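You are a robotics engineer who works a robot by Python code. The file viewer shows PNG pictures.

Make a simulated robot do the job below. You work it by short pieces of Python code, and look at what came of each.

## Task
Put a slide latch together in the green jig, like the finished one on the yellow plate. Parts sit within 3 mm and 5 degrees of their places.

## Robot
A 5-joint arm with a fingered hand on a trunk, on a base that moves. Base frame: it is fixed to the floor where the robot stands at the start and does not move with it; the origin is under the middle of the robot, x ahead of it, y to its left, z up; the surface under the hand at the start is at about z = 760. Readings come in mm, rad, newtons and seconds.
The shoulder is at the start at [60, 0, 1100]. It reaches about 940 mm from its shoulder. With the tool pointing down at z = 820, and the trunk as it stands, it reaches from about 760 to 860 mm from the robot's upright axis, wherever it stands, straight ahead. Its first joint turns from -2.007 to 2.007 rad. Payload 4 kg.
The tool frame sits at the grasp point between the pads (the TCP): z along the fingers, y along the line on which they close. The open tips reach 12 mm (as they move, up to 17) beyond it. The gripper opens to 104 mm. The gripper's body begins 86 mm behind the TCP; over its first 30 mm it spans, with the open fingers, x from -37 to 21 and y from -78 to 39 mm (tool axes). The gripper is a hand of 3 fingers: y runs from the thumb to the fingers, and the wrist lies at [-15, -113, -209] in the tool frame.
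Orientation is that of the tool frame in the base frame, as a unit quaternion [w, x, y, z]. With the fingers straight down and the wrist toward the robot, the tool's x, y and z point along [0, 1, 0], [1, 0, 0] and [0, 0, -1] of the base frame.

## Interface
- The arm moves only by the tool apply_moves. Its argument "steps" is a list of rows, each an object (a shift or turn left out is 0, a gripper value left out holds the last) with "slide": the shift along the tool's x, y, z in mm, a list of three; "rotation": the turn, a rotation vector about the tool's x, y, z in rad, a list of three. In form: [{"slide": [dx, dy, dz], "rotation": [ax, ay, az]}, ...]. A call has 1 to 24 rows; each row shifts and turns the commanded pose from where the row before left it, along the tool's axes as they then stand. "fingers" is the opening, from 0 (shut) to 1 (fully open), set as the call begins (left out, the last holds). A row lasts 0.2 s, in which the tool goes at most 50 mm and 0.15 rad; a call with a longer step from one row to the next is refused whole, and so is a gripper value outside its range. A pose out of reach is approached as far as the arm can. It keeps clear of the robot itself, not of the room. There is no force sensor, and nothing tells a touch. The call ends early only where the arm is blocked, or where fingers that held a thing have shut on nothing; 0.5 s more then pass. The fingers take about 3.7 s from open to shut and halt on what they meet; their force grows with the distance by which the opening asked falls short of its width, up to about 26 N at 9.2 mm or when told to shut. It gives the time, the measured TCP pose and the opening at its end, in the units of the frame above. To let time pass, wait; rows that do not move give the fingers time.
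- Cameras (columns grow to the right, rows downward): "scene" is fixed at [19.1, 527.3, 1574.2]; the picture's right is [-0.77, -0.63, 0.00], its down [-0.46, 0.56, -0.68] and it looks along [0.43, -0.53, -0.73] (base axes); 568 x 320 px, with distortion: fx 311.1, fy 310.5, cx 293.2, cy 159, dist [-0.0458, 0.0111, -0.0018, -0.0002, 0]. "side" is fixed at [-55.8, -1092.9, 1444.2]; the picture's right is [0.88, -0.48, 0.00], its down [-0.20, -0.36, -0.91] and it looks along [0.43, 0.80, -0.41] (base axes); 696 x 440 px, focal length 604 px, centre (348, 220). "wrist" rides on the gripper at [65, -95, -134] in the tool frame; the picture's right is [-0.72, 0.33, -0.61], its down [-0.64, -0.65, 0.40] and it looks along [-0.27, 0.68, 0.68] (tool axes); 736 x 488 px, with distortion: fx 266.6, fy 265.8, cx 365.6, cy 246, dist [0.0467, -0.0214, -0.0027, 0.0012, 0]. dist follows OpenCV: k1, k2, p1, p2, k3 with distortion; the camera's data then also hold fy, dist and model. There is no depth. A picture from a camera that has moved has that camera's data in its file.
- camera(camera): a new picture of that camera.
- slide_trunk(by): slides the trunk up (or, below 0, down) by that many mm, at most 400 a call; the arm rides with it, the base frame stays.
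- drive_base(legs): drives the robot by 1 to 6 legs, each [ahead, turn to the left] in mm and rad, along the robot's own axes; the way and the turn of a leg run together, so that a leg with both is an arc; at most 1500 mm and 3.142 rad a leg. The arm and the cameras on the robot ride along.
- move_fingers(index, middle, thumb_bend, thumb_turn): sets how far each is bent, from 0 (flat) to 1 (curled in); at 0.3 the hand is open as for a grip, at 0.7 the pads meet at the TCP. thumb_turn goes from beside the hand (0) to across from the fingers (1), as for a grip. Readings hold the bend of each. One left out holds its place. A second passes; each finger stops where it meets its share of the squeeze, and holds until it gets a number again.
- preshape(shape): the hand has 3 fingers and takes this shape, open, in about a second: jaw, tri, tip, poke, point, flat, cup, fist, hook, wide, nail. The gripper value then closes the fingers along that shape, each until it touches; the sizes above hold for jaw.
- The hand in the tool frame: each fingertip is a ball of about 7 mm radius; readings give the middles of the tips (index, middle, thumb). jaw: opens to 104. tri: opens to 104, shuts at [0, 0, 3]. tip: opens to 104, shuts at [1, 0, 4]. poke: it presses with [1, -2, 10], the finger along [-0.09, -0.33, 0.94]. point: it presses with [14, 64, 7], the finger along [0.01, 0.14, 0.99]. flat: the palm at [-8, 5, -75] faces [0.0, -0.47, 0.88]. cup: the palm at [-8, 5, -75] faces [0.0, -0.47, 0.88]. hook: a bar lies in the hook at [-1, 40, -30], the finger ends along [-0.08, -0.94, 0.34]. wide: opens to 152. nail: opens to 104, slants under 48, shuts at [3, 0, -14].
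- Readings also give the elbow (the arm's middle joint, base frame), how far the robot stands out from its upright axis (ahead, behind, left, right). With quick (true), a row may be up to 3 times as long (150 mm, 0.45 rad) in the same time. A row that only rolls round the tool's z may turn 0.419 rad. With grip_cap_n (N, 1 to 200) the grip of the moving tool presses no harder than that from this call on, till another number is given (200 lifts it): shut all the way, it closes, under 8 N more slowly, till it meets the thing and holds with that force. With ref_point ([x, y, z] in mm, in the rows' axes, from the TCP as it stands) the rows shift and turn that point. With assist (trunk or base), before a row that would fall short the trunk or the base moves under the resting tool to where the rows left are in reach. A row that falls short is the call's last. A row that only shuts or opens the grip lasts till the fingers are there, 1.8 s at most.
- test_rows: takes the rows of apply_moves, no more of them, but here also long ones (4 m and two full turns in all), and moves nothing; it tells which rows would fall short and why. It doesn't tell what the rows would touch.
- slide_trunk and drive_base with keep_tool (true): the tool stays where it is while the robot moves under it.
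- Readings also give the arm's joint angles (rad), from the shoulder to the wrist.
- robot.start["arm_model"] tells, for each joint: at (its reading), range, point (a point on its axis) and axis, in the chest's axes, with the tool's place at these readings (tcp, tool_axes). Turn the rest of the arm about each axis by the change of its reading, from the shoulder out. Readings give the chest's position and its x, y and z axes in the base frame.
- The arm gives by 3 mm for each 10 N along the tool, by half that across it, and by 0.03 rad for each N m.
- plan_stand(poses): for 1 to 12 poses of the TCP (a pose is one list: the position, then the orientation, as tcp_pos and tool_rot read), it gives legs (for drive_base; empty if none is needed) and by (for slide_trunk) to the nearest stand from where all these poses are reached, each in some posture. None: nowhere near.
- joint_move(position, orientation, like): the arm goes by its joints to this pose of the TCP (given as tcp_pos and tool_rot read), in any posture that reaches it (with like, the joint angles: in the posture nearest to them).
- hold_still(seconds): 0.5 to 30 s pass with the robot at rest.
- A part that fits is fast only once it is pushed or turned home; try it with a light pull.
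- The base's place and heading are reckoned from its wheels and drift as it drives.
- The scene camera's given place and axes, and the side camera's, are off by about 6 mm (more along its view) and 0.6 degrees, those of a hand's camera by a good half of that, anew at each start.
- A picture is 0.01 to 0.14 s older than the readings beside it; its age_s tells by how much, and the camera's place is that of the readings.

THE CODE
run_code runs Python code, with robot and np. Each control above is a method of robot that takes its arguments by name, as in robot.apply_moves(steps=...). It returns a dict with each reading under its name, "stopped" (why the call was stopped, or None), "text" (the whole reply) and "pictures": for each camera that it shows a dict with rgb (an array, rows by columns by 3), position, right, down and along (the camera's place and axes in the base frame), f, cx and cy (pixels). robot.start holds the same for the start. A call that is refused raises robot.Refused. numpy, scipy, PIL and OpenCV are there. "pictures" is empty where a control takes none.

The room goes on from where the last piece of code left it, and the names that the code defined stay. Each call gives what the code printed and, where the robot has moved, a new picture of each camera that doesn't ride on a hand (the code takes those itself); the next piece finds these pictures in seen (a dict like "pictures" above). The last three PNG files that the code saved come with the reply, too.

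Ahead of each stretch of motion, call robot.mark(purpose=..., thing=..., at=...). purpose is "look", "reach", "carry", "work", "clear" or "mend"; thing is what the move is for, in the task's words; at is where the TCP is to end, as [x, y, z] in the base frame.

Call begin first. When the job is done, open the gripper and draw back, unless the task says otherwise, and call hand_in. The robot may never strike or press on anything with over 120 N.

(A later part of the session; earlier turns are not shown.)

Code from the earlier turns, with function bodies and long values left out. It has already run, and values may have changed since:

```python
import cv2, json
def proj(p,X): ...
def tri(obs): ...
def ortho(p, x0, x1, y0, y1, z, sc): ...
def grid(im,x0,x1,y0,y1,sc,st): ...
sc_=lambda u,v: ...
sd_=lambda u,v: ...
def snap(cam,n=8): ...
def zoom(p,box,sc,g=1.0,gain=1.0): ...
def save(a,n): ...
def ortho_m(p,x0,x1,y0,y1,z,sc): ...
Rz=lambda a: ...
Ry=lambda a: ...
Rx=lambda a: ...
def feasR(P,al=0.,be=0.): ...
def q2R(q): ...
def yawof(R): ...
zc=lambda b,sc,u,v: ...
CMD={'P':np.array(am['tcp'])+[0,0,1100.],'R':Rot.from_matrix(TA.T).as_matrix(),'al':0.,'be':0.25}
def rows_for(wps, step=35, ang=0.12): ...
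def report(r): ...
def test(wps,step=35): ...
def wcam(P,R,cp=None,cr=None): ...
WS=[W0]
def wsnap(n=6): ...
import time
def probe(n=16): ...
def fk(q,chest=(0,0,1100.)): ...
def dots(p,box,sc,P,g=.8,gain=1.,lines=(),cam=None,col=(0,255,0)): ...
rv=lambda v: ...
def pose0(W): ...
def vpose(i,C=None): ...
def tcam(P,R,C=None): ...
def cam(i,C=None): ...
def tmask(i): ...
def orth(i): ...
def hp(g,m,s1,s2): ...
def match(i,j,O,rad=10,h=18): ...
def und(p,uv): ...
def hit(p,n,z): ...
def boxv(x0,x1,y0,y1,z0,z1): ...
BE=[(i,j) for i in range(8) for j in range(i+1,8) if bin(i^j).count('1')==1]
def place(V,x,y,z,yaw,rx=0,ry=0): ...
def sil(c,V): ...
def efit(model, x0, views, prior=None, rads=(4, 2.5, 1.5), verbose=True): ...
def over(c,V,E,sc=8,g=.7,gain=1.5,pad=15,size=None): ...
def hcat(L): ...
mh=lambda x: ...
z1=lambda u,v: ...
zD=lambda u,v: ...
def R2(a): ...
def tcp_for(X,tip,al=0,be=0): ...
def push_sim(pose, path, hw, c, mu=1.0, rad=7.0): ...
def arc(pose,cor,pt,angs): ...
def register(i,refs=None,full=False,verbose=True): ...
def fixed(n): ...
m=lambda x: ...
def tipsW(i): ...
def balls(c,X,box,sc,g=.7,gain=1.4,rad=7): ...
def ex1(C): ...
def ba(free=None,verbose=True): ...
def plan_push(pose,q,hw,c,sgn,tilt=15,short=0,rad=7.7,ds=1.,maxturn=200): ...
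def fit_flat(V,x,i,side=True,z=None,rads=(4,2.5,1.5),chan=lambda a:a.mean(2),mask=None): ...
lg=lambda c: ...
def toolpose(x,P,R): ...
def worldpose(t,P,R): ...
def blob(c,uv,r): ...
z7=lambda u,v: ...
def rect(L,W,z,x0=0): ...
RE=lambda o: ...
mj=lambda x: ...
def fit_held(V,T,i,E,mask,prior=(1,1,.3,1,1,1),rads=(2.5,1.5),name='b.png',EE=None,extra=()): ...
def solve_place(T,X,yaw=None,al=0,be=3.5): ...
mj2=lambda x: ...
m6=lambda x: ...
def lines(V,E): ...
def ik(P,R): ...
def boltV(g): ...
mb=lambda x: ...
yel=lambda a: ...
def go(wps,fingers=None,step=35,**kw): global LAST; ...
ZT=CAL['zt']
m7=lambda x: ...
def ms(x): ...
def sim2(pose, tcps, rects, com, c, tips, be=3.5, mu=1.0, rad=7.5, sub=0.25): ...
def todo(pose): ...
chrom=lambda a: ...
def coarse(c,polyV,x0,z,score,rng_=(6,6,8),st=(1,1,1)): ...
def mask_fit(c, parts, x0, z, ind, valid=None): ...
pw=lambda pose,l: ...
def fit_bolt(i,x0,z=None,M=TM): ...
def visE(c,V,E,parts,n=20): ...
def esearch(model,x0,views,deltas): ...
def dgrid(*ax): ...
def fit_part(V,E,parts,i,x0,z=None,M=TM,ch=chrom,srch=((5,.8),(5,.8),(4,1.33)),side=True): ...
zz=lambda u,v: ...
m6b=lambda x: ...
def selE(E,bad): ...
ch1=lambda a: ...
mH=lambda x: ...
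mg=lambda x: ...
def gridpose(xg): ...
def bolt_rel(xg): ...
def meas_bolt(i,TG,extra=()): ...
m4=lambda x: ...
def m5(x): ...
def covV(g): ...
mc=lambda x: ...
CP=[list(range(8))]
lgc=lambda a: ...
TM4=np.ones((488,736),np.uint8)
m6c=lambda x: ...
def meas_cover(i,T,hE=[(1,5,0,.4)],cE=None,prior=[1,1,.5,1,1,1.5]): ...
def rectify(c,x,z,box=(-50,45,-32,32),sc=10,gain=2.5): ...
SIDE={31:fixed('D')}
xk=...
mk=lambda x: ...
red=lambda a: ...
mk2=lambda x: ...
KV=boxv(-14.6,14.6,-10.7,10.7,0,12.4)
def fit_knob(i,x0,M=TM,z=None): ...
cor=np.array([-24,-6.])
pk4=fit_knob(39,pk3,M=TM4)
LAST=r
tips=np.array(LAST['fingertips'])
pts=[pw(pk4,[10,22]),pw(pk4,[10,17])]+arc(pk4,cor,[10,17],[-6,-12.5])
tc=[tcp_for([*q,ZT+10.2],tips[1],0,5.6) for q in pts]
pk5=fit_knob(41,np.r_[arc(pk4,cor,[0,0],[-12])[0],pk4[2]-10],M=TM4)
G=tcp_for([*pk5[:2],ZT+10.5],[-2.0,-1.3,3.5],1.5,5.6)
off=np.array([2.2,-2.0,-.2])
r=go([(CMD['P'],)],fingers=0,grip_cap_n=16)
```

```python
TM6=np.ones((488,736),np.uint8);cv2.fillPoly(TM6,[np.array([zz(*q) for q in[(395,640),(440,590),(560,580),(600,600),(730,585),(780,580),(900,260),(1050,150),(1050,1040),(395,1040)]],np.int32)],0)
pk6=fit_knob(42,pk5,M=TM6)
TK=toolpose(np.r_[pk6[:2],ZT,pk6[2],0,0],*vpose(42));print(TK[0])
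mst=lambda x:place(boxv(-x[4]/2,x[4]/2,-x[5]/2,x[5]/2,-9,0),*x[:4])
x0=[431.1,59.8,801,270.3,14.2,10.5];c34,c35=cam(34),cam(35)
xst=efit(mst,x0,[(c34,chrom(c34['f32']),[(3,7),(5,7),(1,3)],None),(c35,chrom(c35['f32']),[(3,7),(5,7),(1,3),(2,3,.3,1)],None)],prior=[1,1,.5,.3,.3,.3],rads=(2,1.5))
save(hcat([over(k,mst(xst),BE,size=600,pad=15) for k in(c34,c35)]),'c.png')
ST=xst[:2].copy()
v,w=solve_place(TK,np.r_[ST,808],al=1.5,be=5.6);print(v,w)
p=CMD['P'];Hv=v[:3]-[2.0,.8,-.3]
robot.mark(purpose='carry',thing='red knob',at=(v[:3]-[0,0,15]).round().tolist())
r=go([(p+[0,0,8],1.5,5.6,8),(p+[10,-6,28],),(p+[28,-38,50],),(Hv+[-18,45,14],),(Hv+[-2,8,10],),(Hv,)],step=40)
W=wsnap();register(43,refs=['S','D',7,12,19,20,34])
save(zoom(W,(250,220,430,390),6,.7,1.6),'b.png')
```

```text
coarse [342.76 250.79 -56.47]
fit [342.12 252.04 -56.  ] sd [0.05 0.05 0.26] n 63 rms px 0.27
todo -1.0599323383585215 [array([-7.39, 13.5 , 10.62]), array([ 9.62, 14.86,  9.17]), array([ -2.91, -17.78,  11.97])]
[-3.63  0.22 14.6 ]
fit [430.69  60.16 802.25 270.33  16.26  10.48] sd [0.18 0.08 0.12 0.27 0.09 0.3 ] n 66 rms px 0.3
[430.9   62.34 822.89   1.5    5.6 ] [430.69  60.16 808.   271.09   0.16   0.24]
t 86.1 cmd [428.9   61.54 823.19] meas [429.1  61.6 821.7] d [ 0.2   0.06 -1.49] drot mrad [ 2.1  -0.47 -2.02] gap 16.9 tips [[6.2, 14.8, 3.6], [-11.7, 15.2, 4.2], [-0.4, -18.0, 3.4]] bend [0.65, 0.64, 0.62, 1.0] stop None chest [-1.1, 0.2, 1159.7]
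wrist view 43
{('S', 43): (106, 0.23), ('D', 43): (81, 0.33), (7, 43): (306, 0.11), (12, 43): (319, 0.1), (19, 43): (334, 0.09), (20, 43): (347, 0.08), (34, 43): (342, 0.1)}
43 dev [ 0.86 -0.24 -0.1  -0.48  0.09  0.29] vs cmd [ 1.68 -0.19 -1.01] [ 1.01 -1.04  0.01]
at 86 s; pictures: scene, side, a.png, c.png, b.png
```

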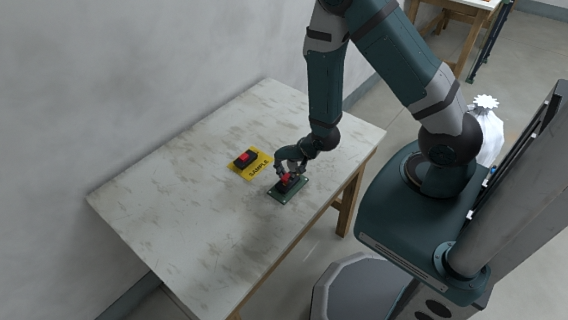

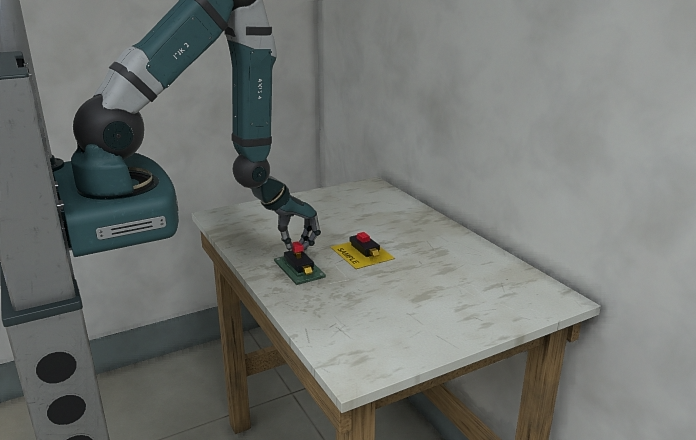

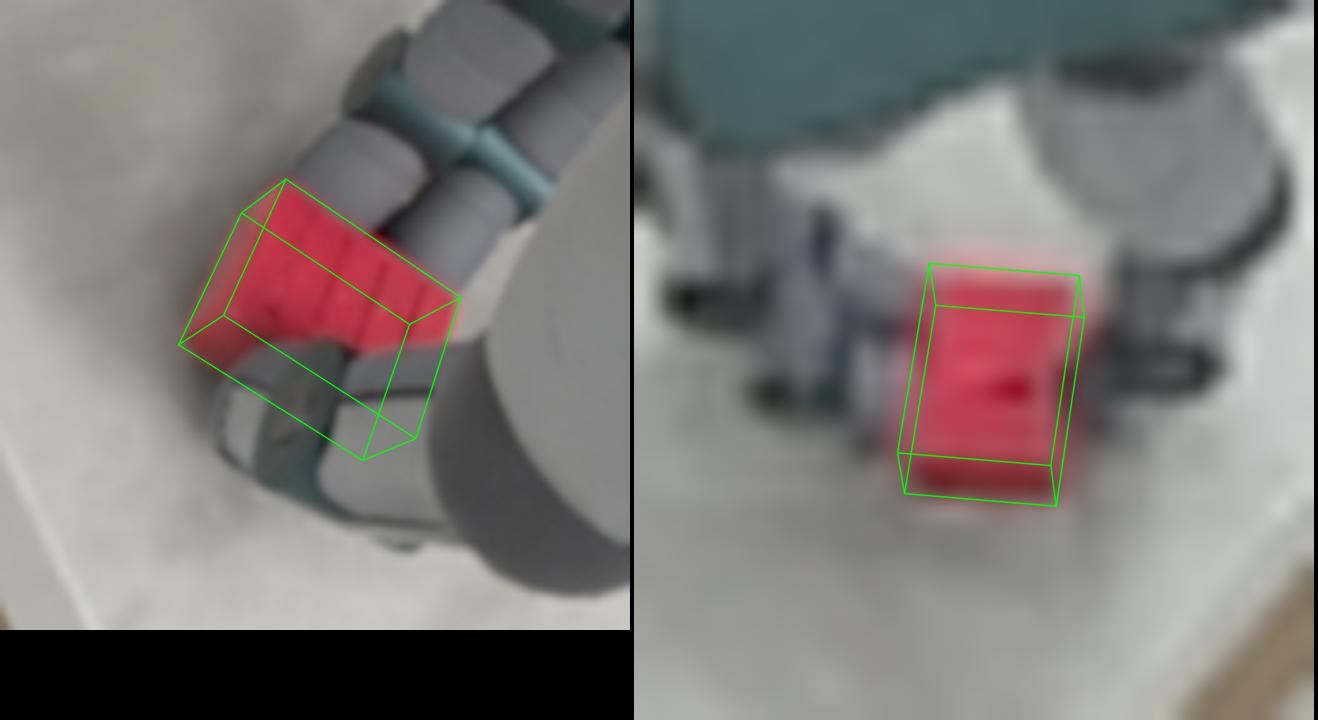

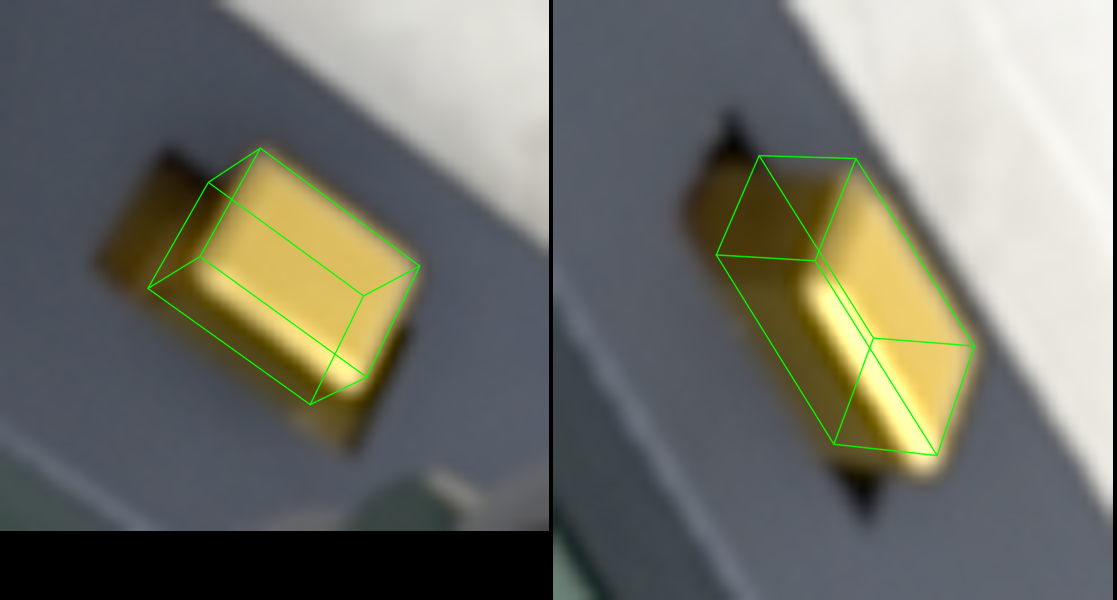

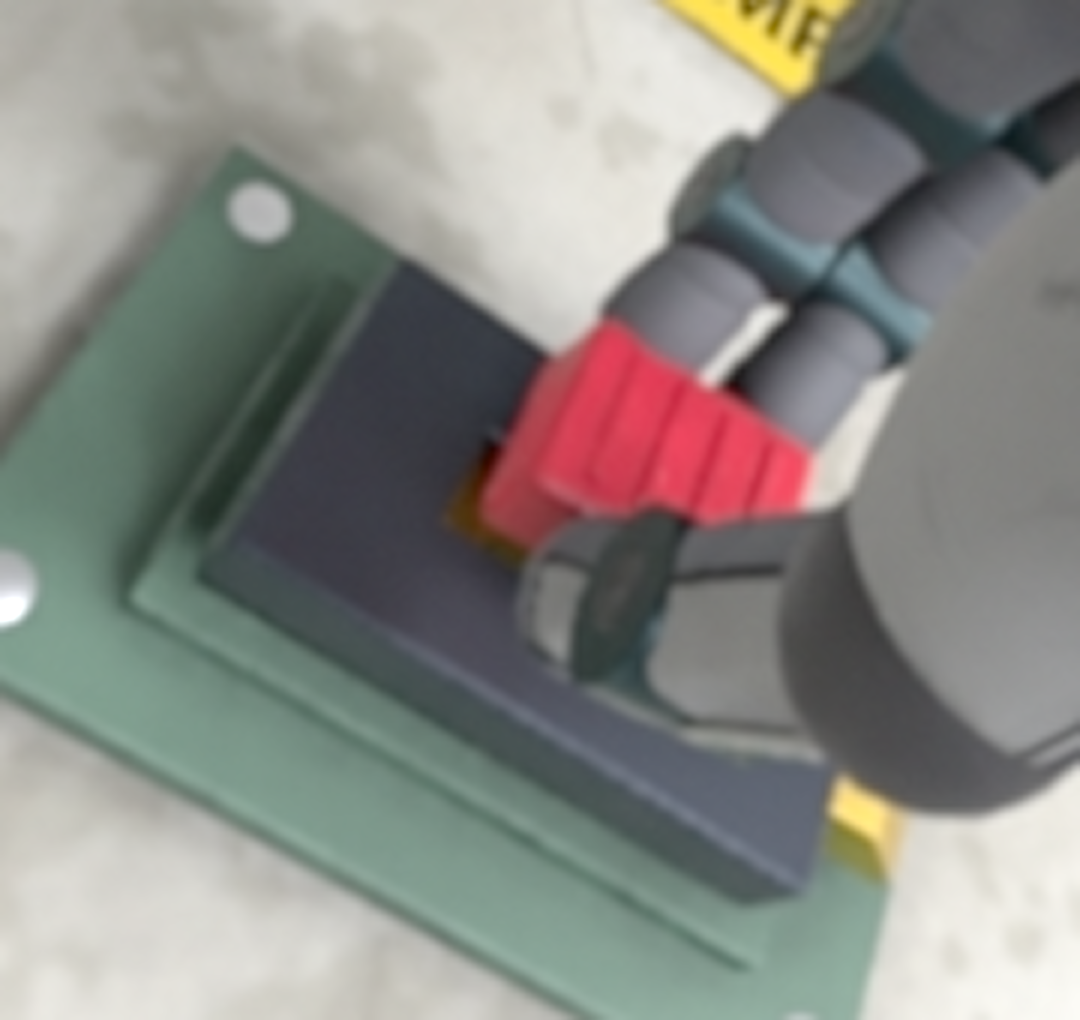

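```python
m6k=lambda x:place(KV,*x)
def meas_knob(i,T,prior=[1,1,.5,3,2,2],bottom=True):
    c=cam(i);cD=fixed('D');SIDE[i]=cD;cS=fixed('S');x0=worldpose(T,*vpose(i));print('pred',x0);gr=lambda k:k['f32'][...,1]-k['f32'][...,0]
    Ew=[e+(0,1,1) for e in sil(c,m6k(x0))]
    xa=efit(m6k,x0,[(c,gr(c),Ew,TM6)],prior=[1,1,.01,3,.01,.01],rads=(2.5,1.5))
    x=efit(m6k,x0,[(c,gr(c),Ew,TM6),(cD,gr(cD),[e+(0,1,1) for e in sil(cD,m6k(x0)) if set(e) in({4,6},{6,7},{1,3},{3,7})]*2,None)],prior=prior,rads=(2.5,1.5))
    xc_=efit(m6c,xk,[(c,c['f32']*1.5,[(0,2),(3,7,0,.25),(1,3),(4,5),(0,4,.55,1),(5,7,0,.25)],None)],prior=[1,1,.01,1,.01,.01],rads=(2,1.5))
    V=m6k(x);Vs=mst([*ST,801.6,270.3,14.5,10.5])
    save(hcat([dots(c,(310,250,400,330),9,[],.8,1.5,lines(V,visE(c,V,BE,CP))),dots(cD,(282,235,316,268),18,[],.8,1.5,lines(V,visE(cD,V,BE,CP))+lines(Vs,[(4,5),(6,7),(0,1)])),over(cS,V,BE,size=400,pad=8)]),'a.png')
    for q in(xa,x):print('knob in cover frame',R2(-xc_[3])@(q[:2]-xc_[:2]),'z',q[2],'yaw',q[3]-xc_[3])
    return x,xa
ST=np.array([431.0,60.0])
xn,xna=meas_knob(43,TK)
save(hcat([zoom(cam(i),(320,255,395,325),11,.8,1.5) for i in(42,43)]),'b.png')
```

```text
pred [430.35  59.16 807.29 271.01   0.1    0.18]
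fit [430.38  59.7  807.29 271.93   0.1    0.18] sd [0.05 0.05 0.01 0.27 0.01 0.01] n 66 rms px 0.28
fit [429.37  59.91 808.54 270.58  -1.84  -1.76] sd [0.16 0.07 0.15 0.42 1.15 0.61] n 100 rms px 0.23
fit [430.75  53.38 777.93 269.89  -0.     0.27] sd [0.04 0.03 0.01 0.08 0.01 0.01] n 126 rms px 0.23
knob in cover frame [-6.33 -0.38] z 807.2878305174996 yaw 2.039640223137951
knob in cover frame [-6.53 -1.39] z 808.5390903891458 yaw 0.6921055058097068
at 86 s; pictures: a.png, b.png
```

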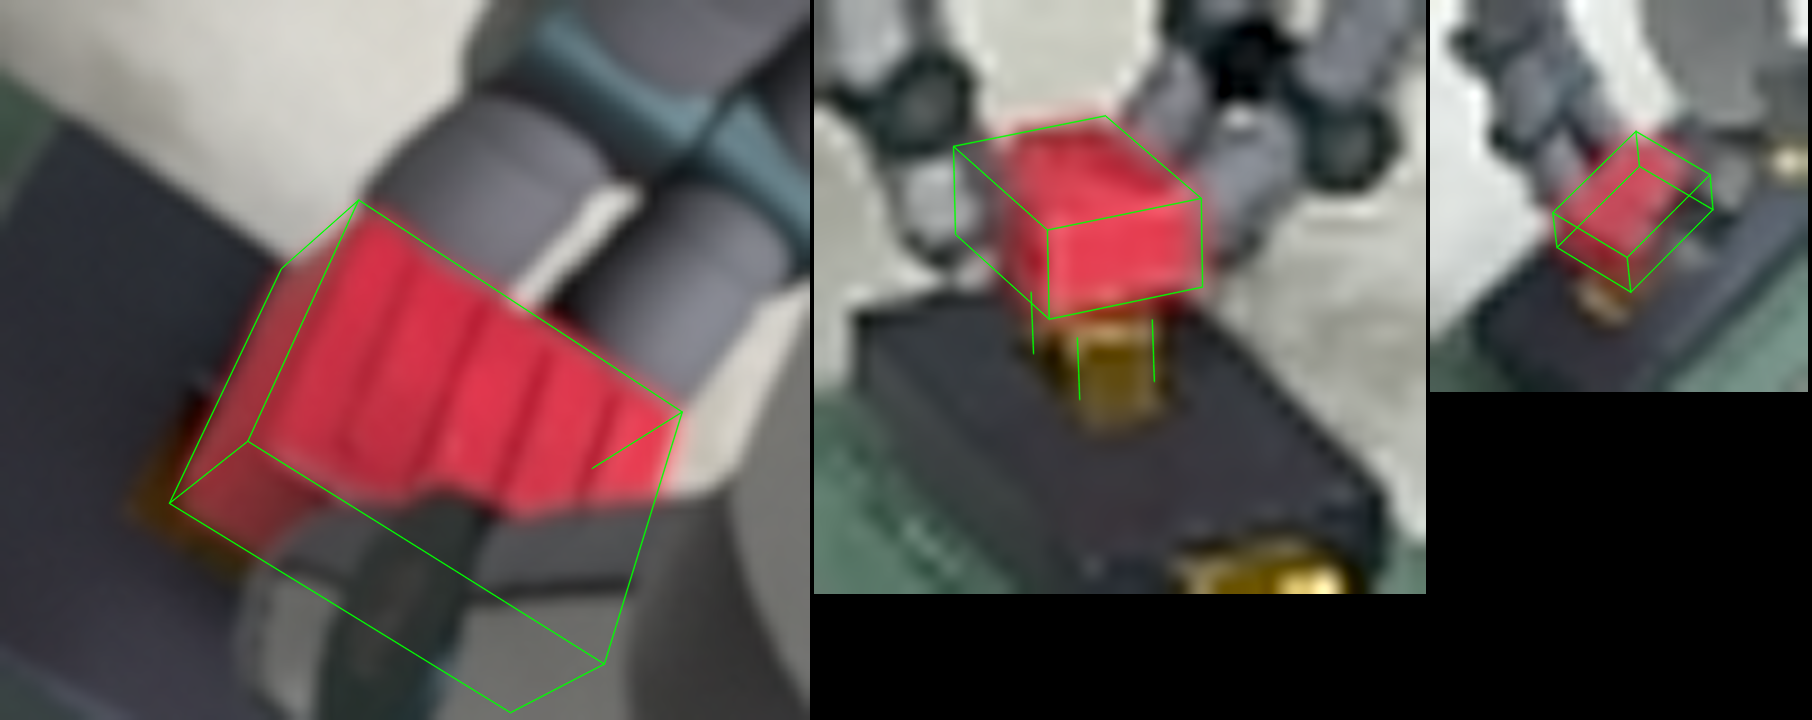

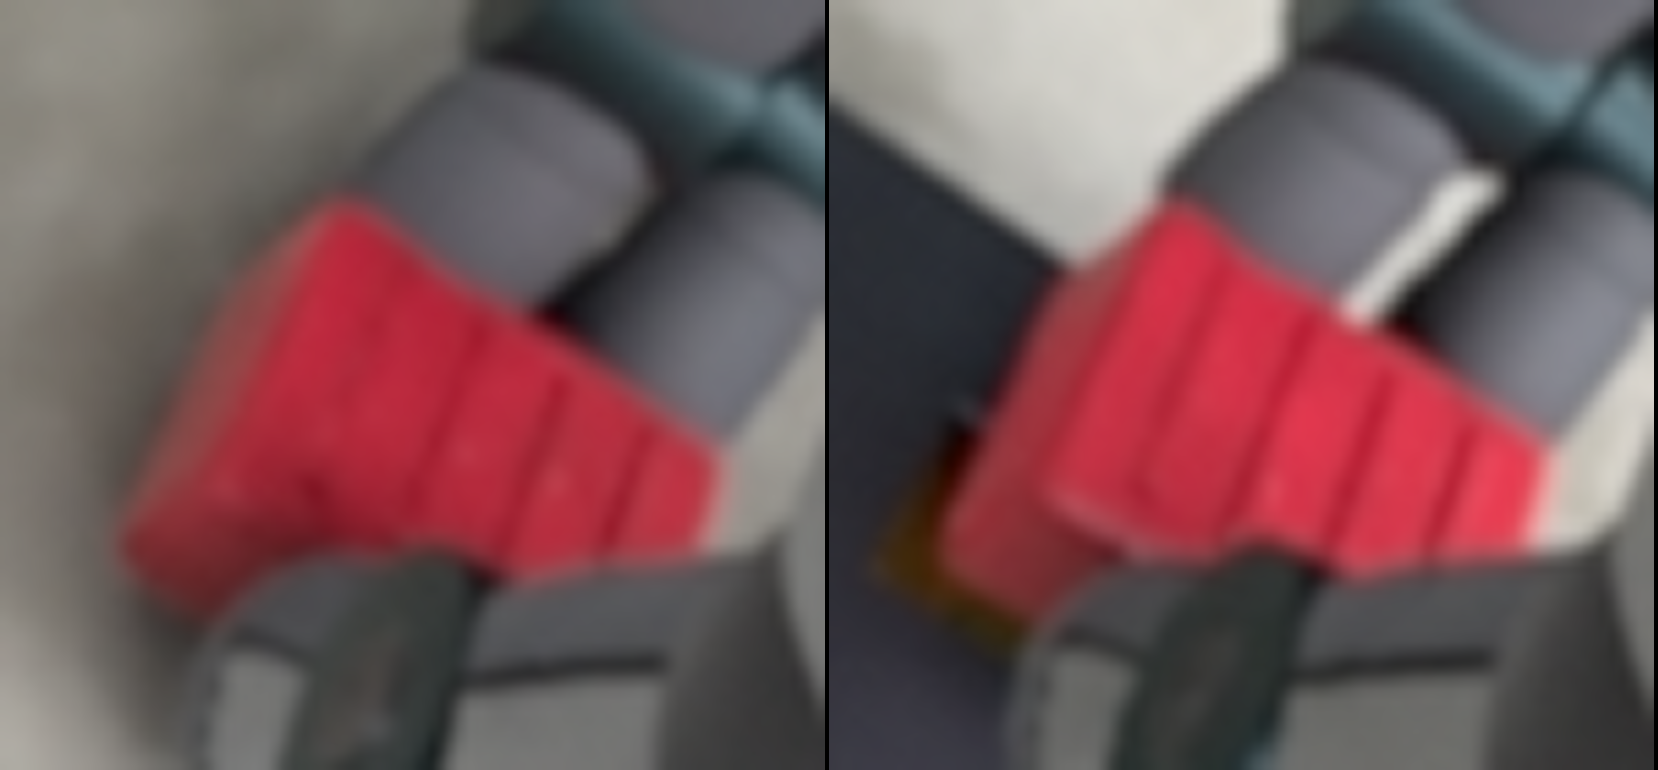

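```python
cD=cam('D');p_=snap('side',20);cD['rgb']=p_['rgb'];cD['f32']=p_['f32'];a=cD['f32']
np.set_printoptions(precision=0)
print('cols',np.arange(289,308))
for row in range(245,260):print(row,'R',a[row,289:308,0].astype(int));
for row in (248,249,250):print(row,'R-G',(a[row,289:308,0]-a[row,289:308,1]).astype(int))
np.set_printoptions(precision=2)
for xx in(429.4,430.4):print(xx,proj(cD,m6k([xx,59.8,807.6,271.3,0,0]))[[4,5,6,7,3]].round(2).tolist())
print('stem',proj(cD,mst([430.75,59.9,801.6,270,14.5,10.3]))[[0,4,5,6,7]].round(2).tolist())
xq=efit(m6c,[430.75,53.38,777.93,269.9,0,0],[(cD,cD['f32'].mean(2),[(1,3,0,.4),(3,7,.5,1),(6,7),(0,1)],None)],prior=[2,.01,2,.01,.01,.01],rads=(2,1.5))
```

```text
cols [289 290 291 292 293 294 295 296 297 298 299 300 301 302 303 304 305 306 307]
245 R [ 94  60  45  71 101 124 134 140 143 139 132 122 118 120  91  86  77  68  54]
246 R [ 94  88  54  66  86 117 137 139 147 152 153 156 154 132 102  84  68  45  54]
247 R [ 94  77  46  59  83 116 152 151 151 153 151 149 144 128 101  71  53  47  74]
248 R [ 42  43  47  60  79 112 149 147 149 150 148 149 144 130  96  66  42  32  90]
249 R [ 23  64  89  65  82 100 149 148 149 149 147 148 142 127  93  42  36  63  97]
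250 R [ 57  93  77  49  79 105 146 145 146 146 142 142 136 117  97  63  73  76  88]
251 R [ 19  26  26  33  61  98 138 136 135 138 111  95  70  63  76  69  91  86  93]
252 R [ 24  24  25  29  41  72 105 100  85  75  69  65  32  21  26  62  97  88  97]
253 R [ 25  24  24  26  33  55  58  90 101 108  87  76  26  20  15  21  58  80  95]
254 R [25 24 23 25 16 25 23 71 52 52 51 50 20 19 17 17 19 54 85]
255 R [26 25 26 27 27 20 17 39 49 50 50 53 28 23 20 23 22 23 66]
256 R [25 25 25 25 28 26 20 36 50 50 50 53 22 26 24 25 25 21 25]
257 R [23 27 25 25 26 25 27 35 50 49 50 53 32 21 25 25 25 26 22]
258 R [25 23 25 24 25 24 26 27 42 40 37 29 26 25 25 25 25 26 25]
259 R [28 25 21 22 24 25 25 26 27 27 25 25 25 26 25 25 25 26 28]
248 R-G [ -1   1  11  32  60  87 107 117 119 119 119 119 114  93  53  17   1  -1  -1]
249 R-G [ -1   1  12  33  59  86 107 117 118 118 117 116 109  88  49  16   1  -1  -1]
250 R-G [ -1   0   7  26  52  81 103 112 112 109 106 101  92  70  37  11   0  -1  -1]
429.4 [[294.72, 252.94], [294.53, 248.09], [303.18, 250.83], [303.02, 246.01], [297.55, 241.09]]
430.4 [[295.12, 252.84], [294.94, 247.99], [303.57, 250.74], [303.42, 245.91], [297.94, 241.01]]
stem [[293.67, 254.19], [296.2, 256.75], [296.07, 253.28], [300.28, 255.77], [300.16, 252.31]]
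fit [431.18  53.38 777.93 269.9   -0.     0.  ] sd [0.29 0.01 0.35 0.01 0.01 0.01] n 21 rms px 0.08
at 86 s; pictures: none, as the robot has not moved
```

```python
xm=np.array([429.65,59.8,808.0,271.2,-.5,-.6]);P,R=vpose(43);TK2=toolpose(xm,P,R);off=P-CMD['P']
v,w=solve_place(TK2,np.r_[430.75,59.85,804],al=1.5,be=6.3);print(v,w);T_=v[:3]-off
r=go([(T_,1.5,6.3),(T_+[0,0,-5.5],)],step=2.8)
W=wsnap();register(44,refs=['S','D',7,12,19,20,43])
xn2,xna2=meas_knob(44,TK2)
```

```text
[431.69  61.2  818.19   1.5    6.3 ] [430.75  59.85 804.   270.04  -0.41   0.16]
t 87.3 cmd [430.01  61.39 813.71] meas [430.6  61.5 813.1] d [ 0.59  0.11 -0.61] drot mrad [ 1.87 -0.23 -1.23] gap 16.9 tips [[6.2, 14.8, 3.6], [-11.7, 15.2, 4.2], [-0.4, -18.0, 3.4]] bend [0.65, 0.64, 0.62, 1.0] stop None chest [-0.9, 0.3, 1159.7]
wrist view 44
{('S', 44): (100, 0.23), ('D', 44): (70, 0.33), (7, 44): (297, 0.12), (12, 44): (316, 0.1), (19, 44): (322, 0.09), (20, 44): (330, 0.09), (43, 44): (336, 0.09)}
44 dev [ 0.26 -0.81 -0.05  0.47 -0.99  0.06] vs cmd [ 1.59 -0.4  -0.8 ] [ 0.9  -1.84 -0.58]
pred [430.65  59.61 798.71 270.14  -0.46   0.05]
fit [430.87  59.67 798.71 270.36  -0.46   0.05] sd [0.05 0.05 0.01 0.26 0.01 0.01] n 70 rms px 0.28
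fit [430.43  59.8  799.43 269.64  -0.21  -1.23] sd [0.15 0.07 0.14 0.38 1.16 0.6 ] n 103 rms px 0.22
fit [430.69  53.31 777.93 269.97  -0.     0.27] sd [0.04 0.03 0.01 0.07 0.01 0.01] n 145 rms px 0.2
knob in cover frame [-6.37  0.18] z 798.7146211584926 yaw 0.38895150024416125
knob in cover frame [-6.5  -0.27] z 799.4348190499476 yaw -0.33333068573955416
at 87 s; pictures: scene, side, a.png
```

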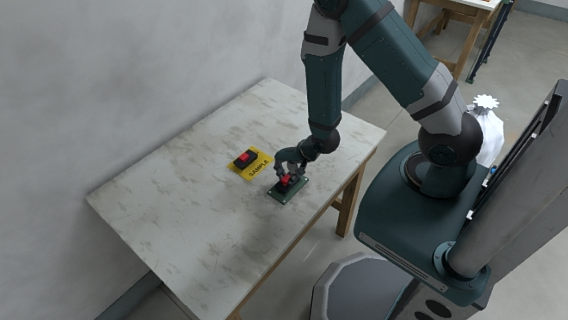

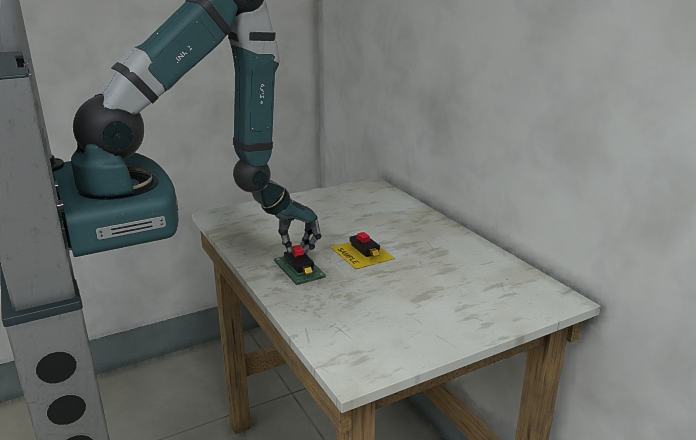

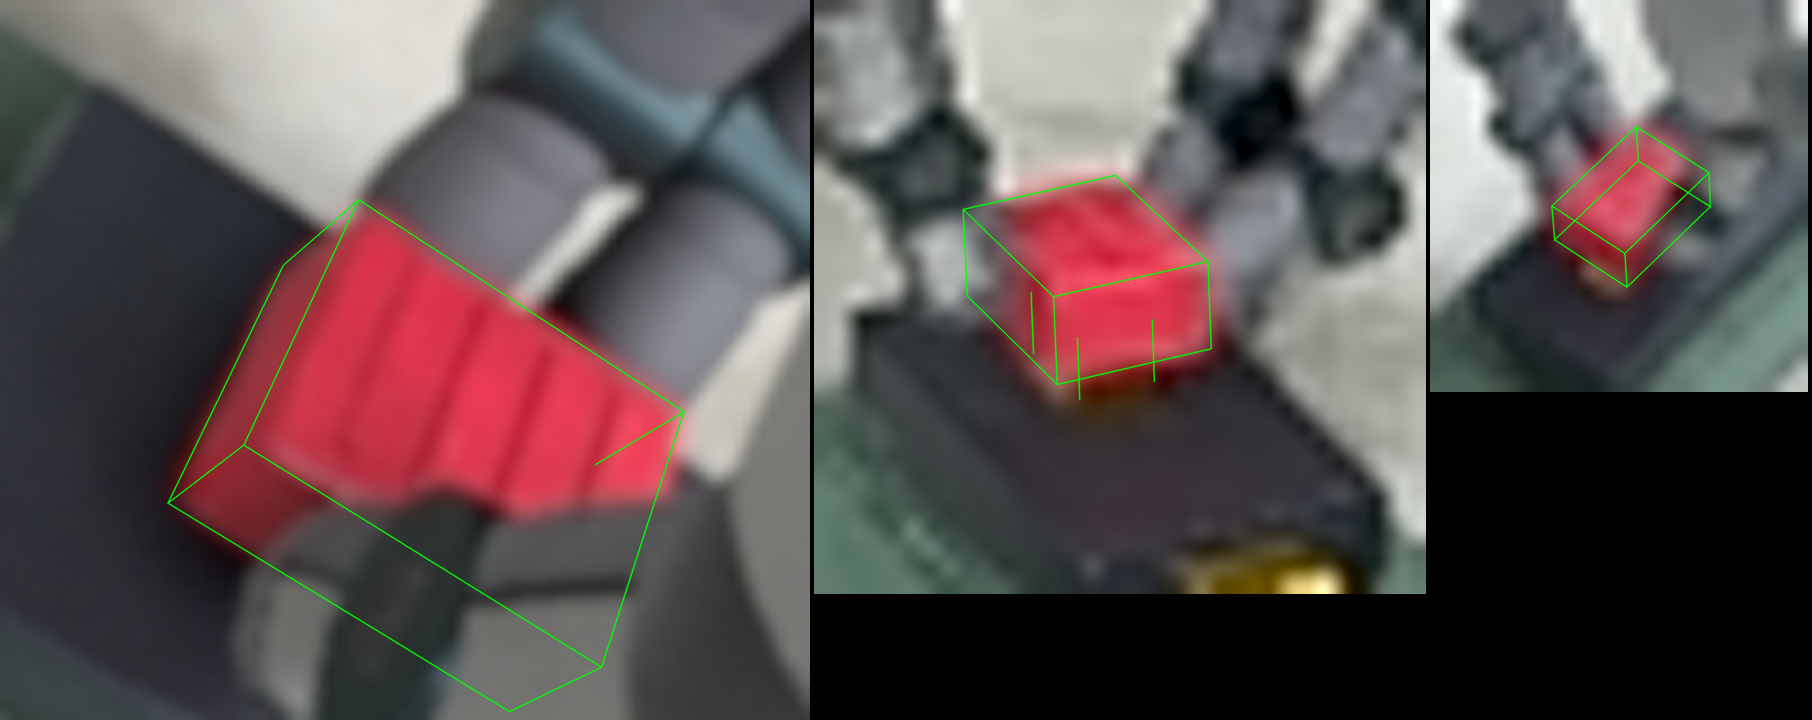

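```python
import inspect
print(CMD)
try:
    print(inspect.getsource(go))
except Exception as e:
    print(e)
i=wsnap()
print(tipsW(i))
```

```text
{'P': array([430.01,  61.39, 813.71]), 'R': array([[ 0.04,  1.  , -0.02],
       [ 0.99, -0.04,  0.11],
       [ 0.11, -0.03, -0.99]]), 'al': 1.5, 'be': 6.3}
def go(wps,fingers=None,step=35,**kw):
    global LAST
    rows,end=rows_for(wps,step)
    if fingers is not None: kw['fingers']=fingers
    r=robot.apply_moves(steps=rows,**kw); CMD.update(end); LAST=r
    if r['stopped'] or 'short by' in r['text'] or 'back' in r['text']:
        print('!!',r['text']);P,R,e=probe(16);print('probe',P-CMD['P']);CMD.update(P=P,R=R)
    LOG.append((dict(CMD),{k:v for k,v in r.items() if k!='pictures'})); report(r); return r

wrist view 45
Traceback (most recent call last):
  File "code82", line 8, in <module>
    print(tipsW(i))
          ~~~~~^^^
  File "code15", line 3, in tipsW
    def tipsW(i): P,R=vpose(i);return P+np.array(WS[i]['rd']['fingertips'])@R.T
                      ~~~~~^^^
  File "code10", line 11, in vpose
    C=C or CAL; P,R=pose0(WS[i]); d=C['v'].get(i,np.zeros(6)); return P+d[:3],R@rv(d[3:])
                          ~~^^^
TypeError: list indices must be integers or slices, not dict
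at 87 s; pictures: none, as the robot has not moved
```

```python
print(tipsW(45))
p=WS[45]
print(p.keys())
from PIL import Image
Image.fromarray(p['rgb']).save('w.png')
```

```text
[[446.32  67.74 809.66]
 [445.91  50.01 807.11]
 [413.27  62.53 810.01]]
dict_keys(['position', 'right', 'down', 'along', 'f', 'cx', 'cy', 'fy', 'dist', 'model', 'age_s', 'rgb', 'f32', 'cmd', 'rd', 'p0'])
at 87 s; pictures: w.png
```

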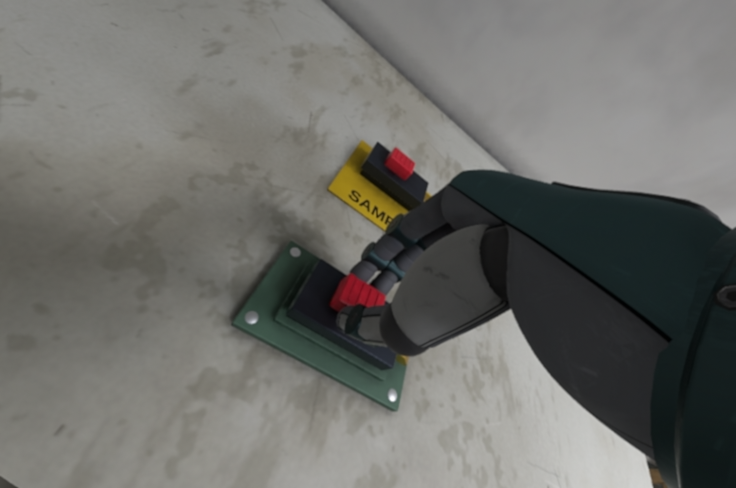

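```python
robot.mark(purpose='work',thing='red knob',at=[431.5,61,806.5])
r=go([([430.01,61.39,802.5],1.5,6.3,2.5)],fingers=0,grip_cap_n=200)
wsnap()
print(tipsW(46))
x,xa=meas_knob(46,TK2,prior=[1,1,3,3,2,2])
```

```text
t 88.5 cmd [430.01  61.39 802.5 ] meas [432.   61.7 805.2] d [1.99 0.31 2.7 ] drot mrad [-1.02 -2.99 -1.34] gap 14.2 tips [[2.8, 12.3, 3.9], [-11.7, 14.4, 3.2], [-1.4, -17.1, 2.9]] bend [0.66, 0.65, 0.63, 1.0] stop None chest [-0.1, -1.6, 1160.2]
wrist view 46
[[444.55  64.41 801.5 ]
 [446.03  49.84 800.59]
 [415.02  61.34 802.76]]
pred [431.31  60.32 791.19 270.17  -0.31   0.02]
fit [431.9   58.64 791.19 268.48  -0.31   0.02] sd [0.05 0.05 0.01 0.27 0.01 0.01] n 64 rms px 0.25
fit [430.86  58.98 792.6  267.91  -0.53  -0.35] sd [0.16 0.07 0.16 0.43 1.27 0.63] n 100 rms px 0.23
fit [430.54  53.97 777.93 269.93  -0.     0.27] sd [0.04 0.02 0.01 0.07 0.01 0.01] n 147 rms px 0.22
knob in cover frame [-4.68  1.35] z 791.1874254413348 yaw -1.4551640942175368
knob in cover frame [-5.01  0.32] z 792.5982456446121 yaw -2.0247241543609107
at 88 s; pictures: scene, side, a.png
```

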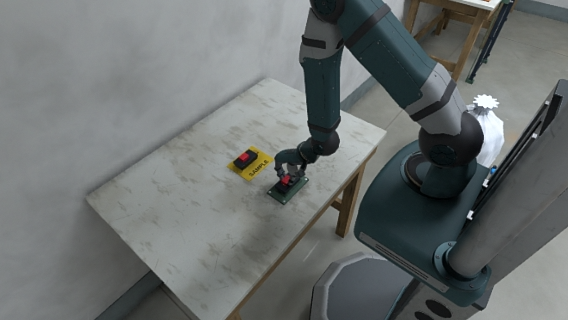

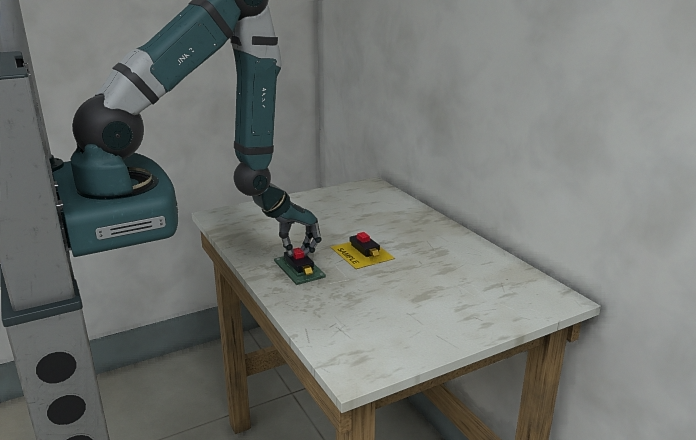

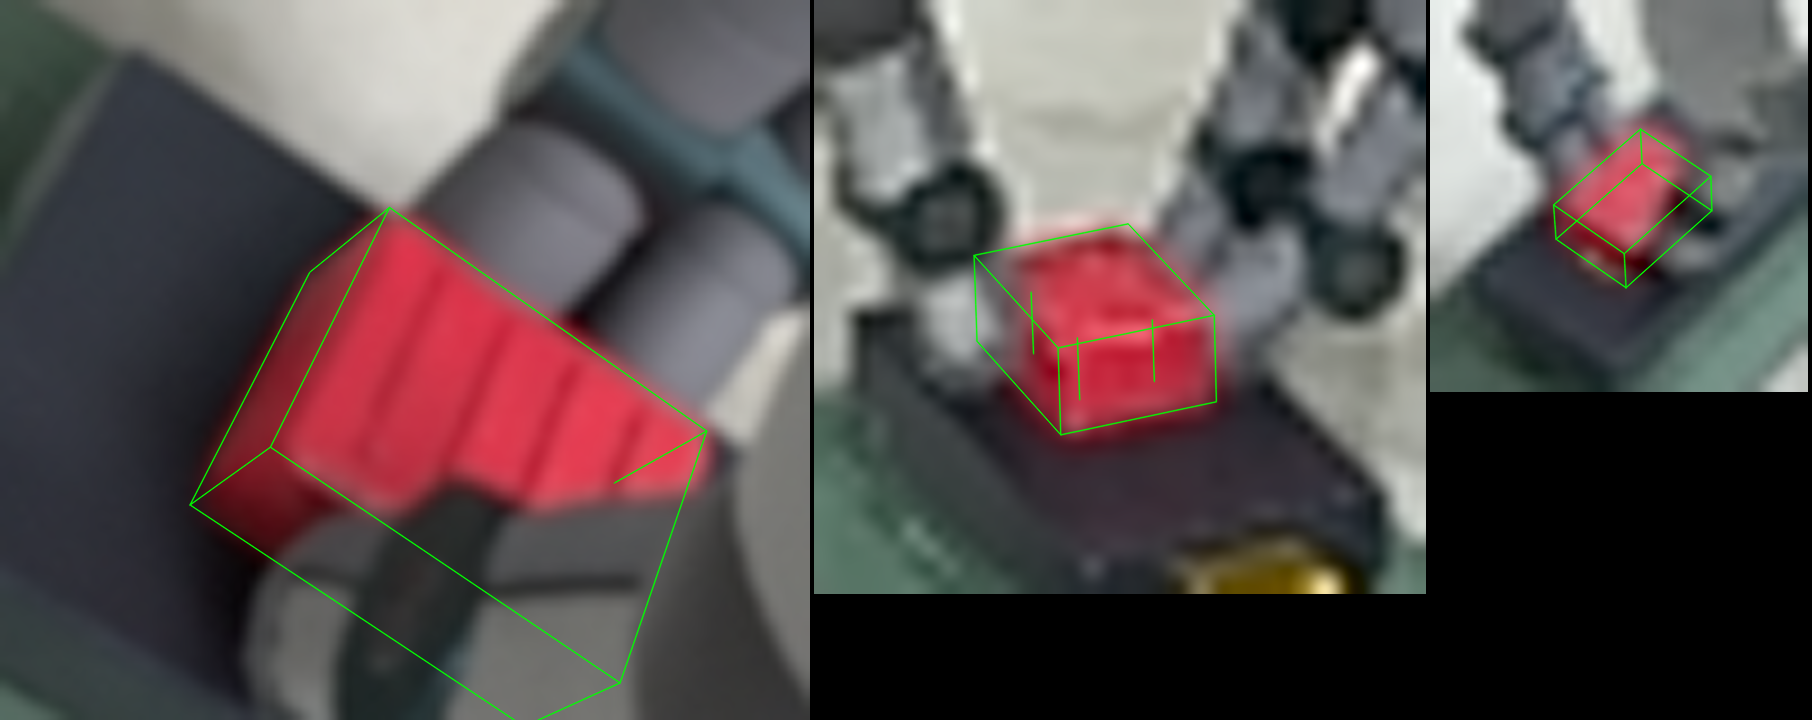

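```python
r=go([([430.01,61.39,798.5],1.5,6.3,2.0)])
wsnap()
print(tipsW(47))
x,xa=meas_knob(47,TK2,prior=[1,1,3,3,2,2])
```

```text
t 89.2 cmd [430.01  61.39 798.5 ] meas [432.5  60.1 804.8] d [ 2.49 -1.29  6.3 ] drot mrad [-2.4  -1.55 -1.44] gap 14.5 tips [[3.6, 11.9, 2.7], [-13.2, 13.2, 2.8], [-1.6, -18.3, 2.8]] bend [0.66, 0.66, 0.62, 1.0] stop None chest [-0.5, 0.5, 1159.9]
wrist view 47
[[444.79  64.27 802.42]
 [445.35  47.54 800.48]
 [414.39  60.37 802.45]]
pred [431.9   59.51 790.8  270.16  -0.23   0.04]
fit [432.47  57.79 790.8  268.49  -0.23   0.04] sd [0.05 0.05 0.01 0.27 0.01 0.01] n 63 rms px 0.22
fit [430.9   58.33 792.92 267.7   -0.9   -0.39] sd [0.16 0.07 0.16 0.41 1.25 0.6 ] n 99 rms px 0.21
fit [430.68  53.22 777.93 269.82  -0.     0.27] sd [0.04 0.02 0.01 0.07 0.01 0.01] n 145 rms px 0.22
knob in cover frame [-4.57  1.77] z 790.7977932366683 yaw -1.3343314282709002
knob in cover frame [-5.11  0.21] z 792.9196963524239 yaw -2.123857354981965
at 89 s; pictures: scene, side, a.png
```

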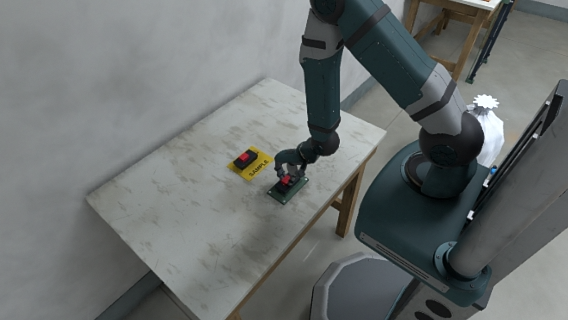

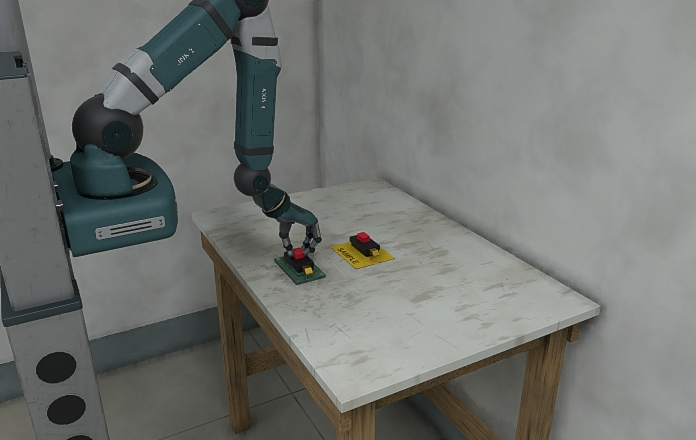

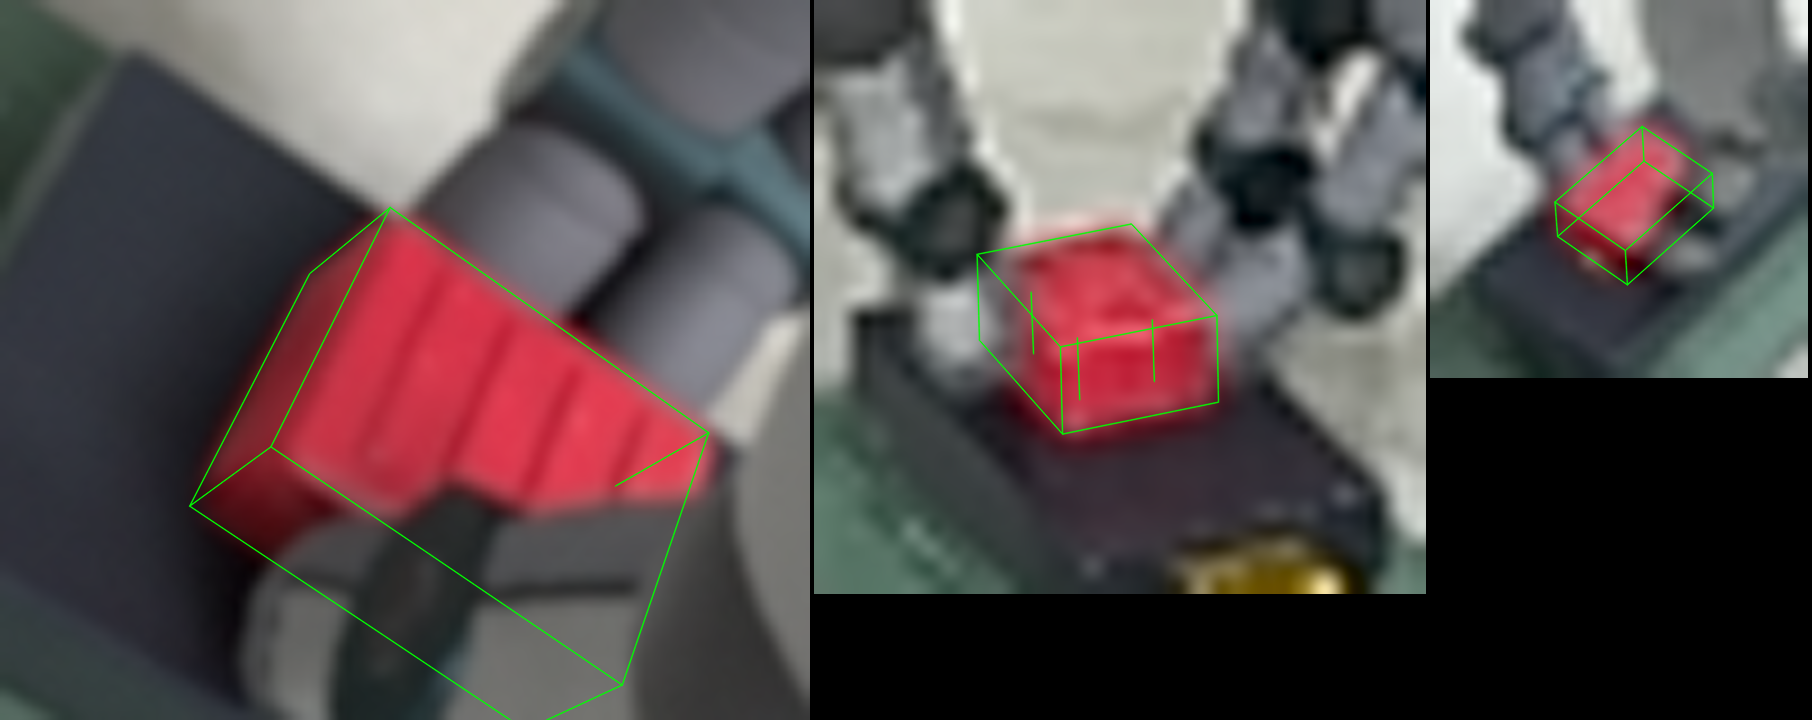

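```python
robot.mark(purpose='work',thing='red knob',at=[431.5,61,809])
r=go([([430.01,61.39,809.8],1.5,6.3,3.0)])
wsnap()
print(tipsW(48))
x,xa=meas_knob(48,TK2,prior=[1,1,3,3,2,2])
box=(277,235,325,280)
save(hcat([zoom(SIDE[k],box,14,.7,1.6) for k in (47,48)]),'b.png')
box=(270,250,410,390)
save(hcat([zoom(WS[k],box,6,.7,1.6) for k in (46,48)]),'c.png')
```

```text
t 90.4 cmd [430.01  61.39 809.8 ] meas [430.7  61.5 808.3] d [ 0.69  0.11 -1.5 ] drot mrad [ 1.81 -3.05 -1.19] gap 13.2 tips [[9.2, 11.5, 2.9], [-10.7, 13.4, 3.7], [-1.6, -18.3, 2.8]] bend [0.66, 0.64, 0.62, 1.0] stop None chest [-0.5, 0.9, 1160.2]
wrist view 48
[[443.96  70.16 806.91]
 [444.95  50.4  803.94]
 [413.72  60.68 806.66]]
pred [431.17  59.8  794.93 270.12  -0.47  -0.01]
fit [430.68  60.42 794.93 272.37  -0.47  -0.01] sd [0.05 0.04 0.01 0.27 0.01 0.01] n 71 rms px 0.27
fit [431.02  60.4  794.57 272.94   1.37   1.33] sd [0.17 0.08 0.16 0.41 1.18 0.66] n 107 rms px 0.25
fit [430.3   54.12 777.93 270.28  -0.     0.28] sd [0.04 0.03 0.01 0.07 0.01 0.01] n 150 rms px 0.25
knob in cover frame [-6.29  0.4 ] z 794.9316852216449 yaw 2.096023829333376
knob in cover frame [-6.28  0.75] z 794.5683903607268 yaw 2.664478604532519
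at 90 s; pictures: scene, side, a.png, b.png, c.png
```

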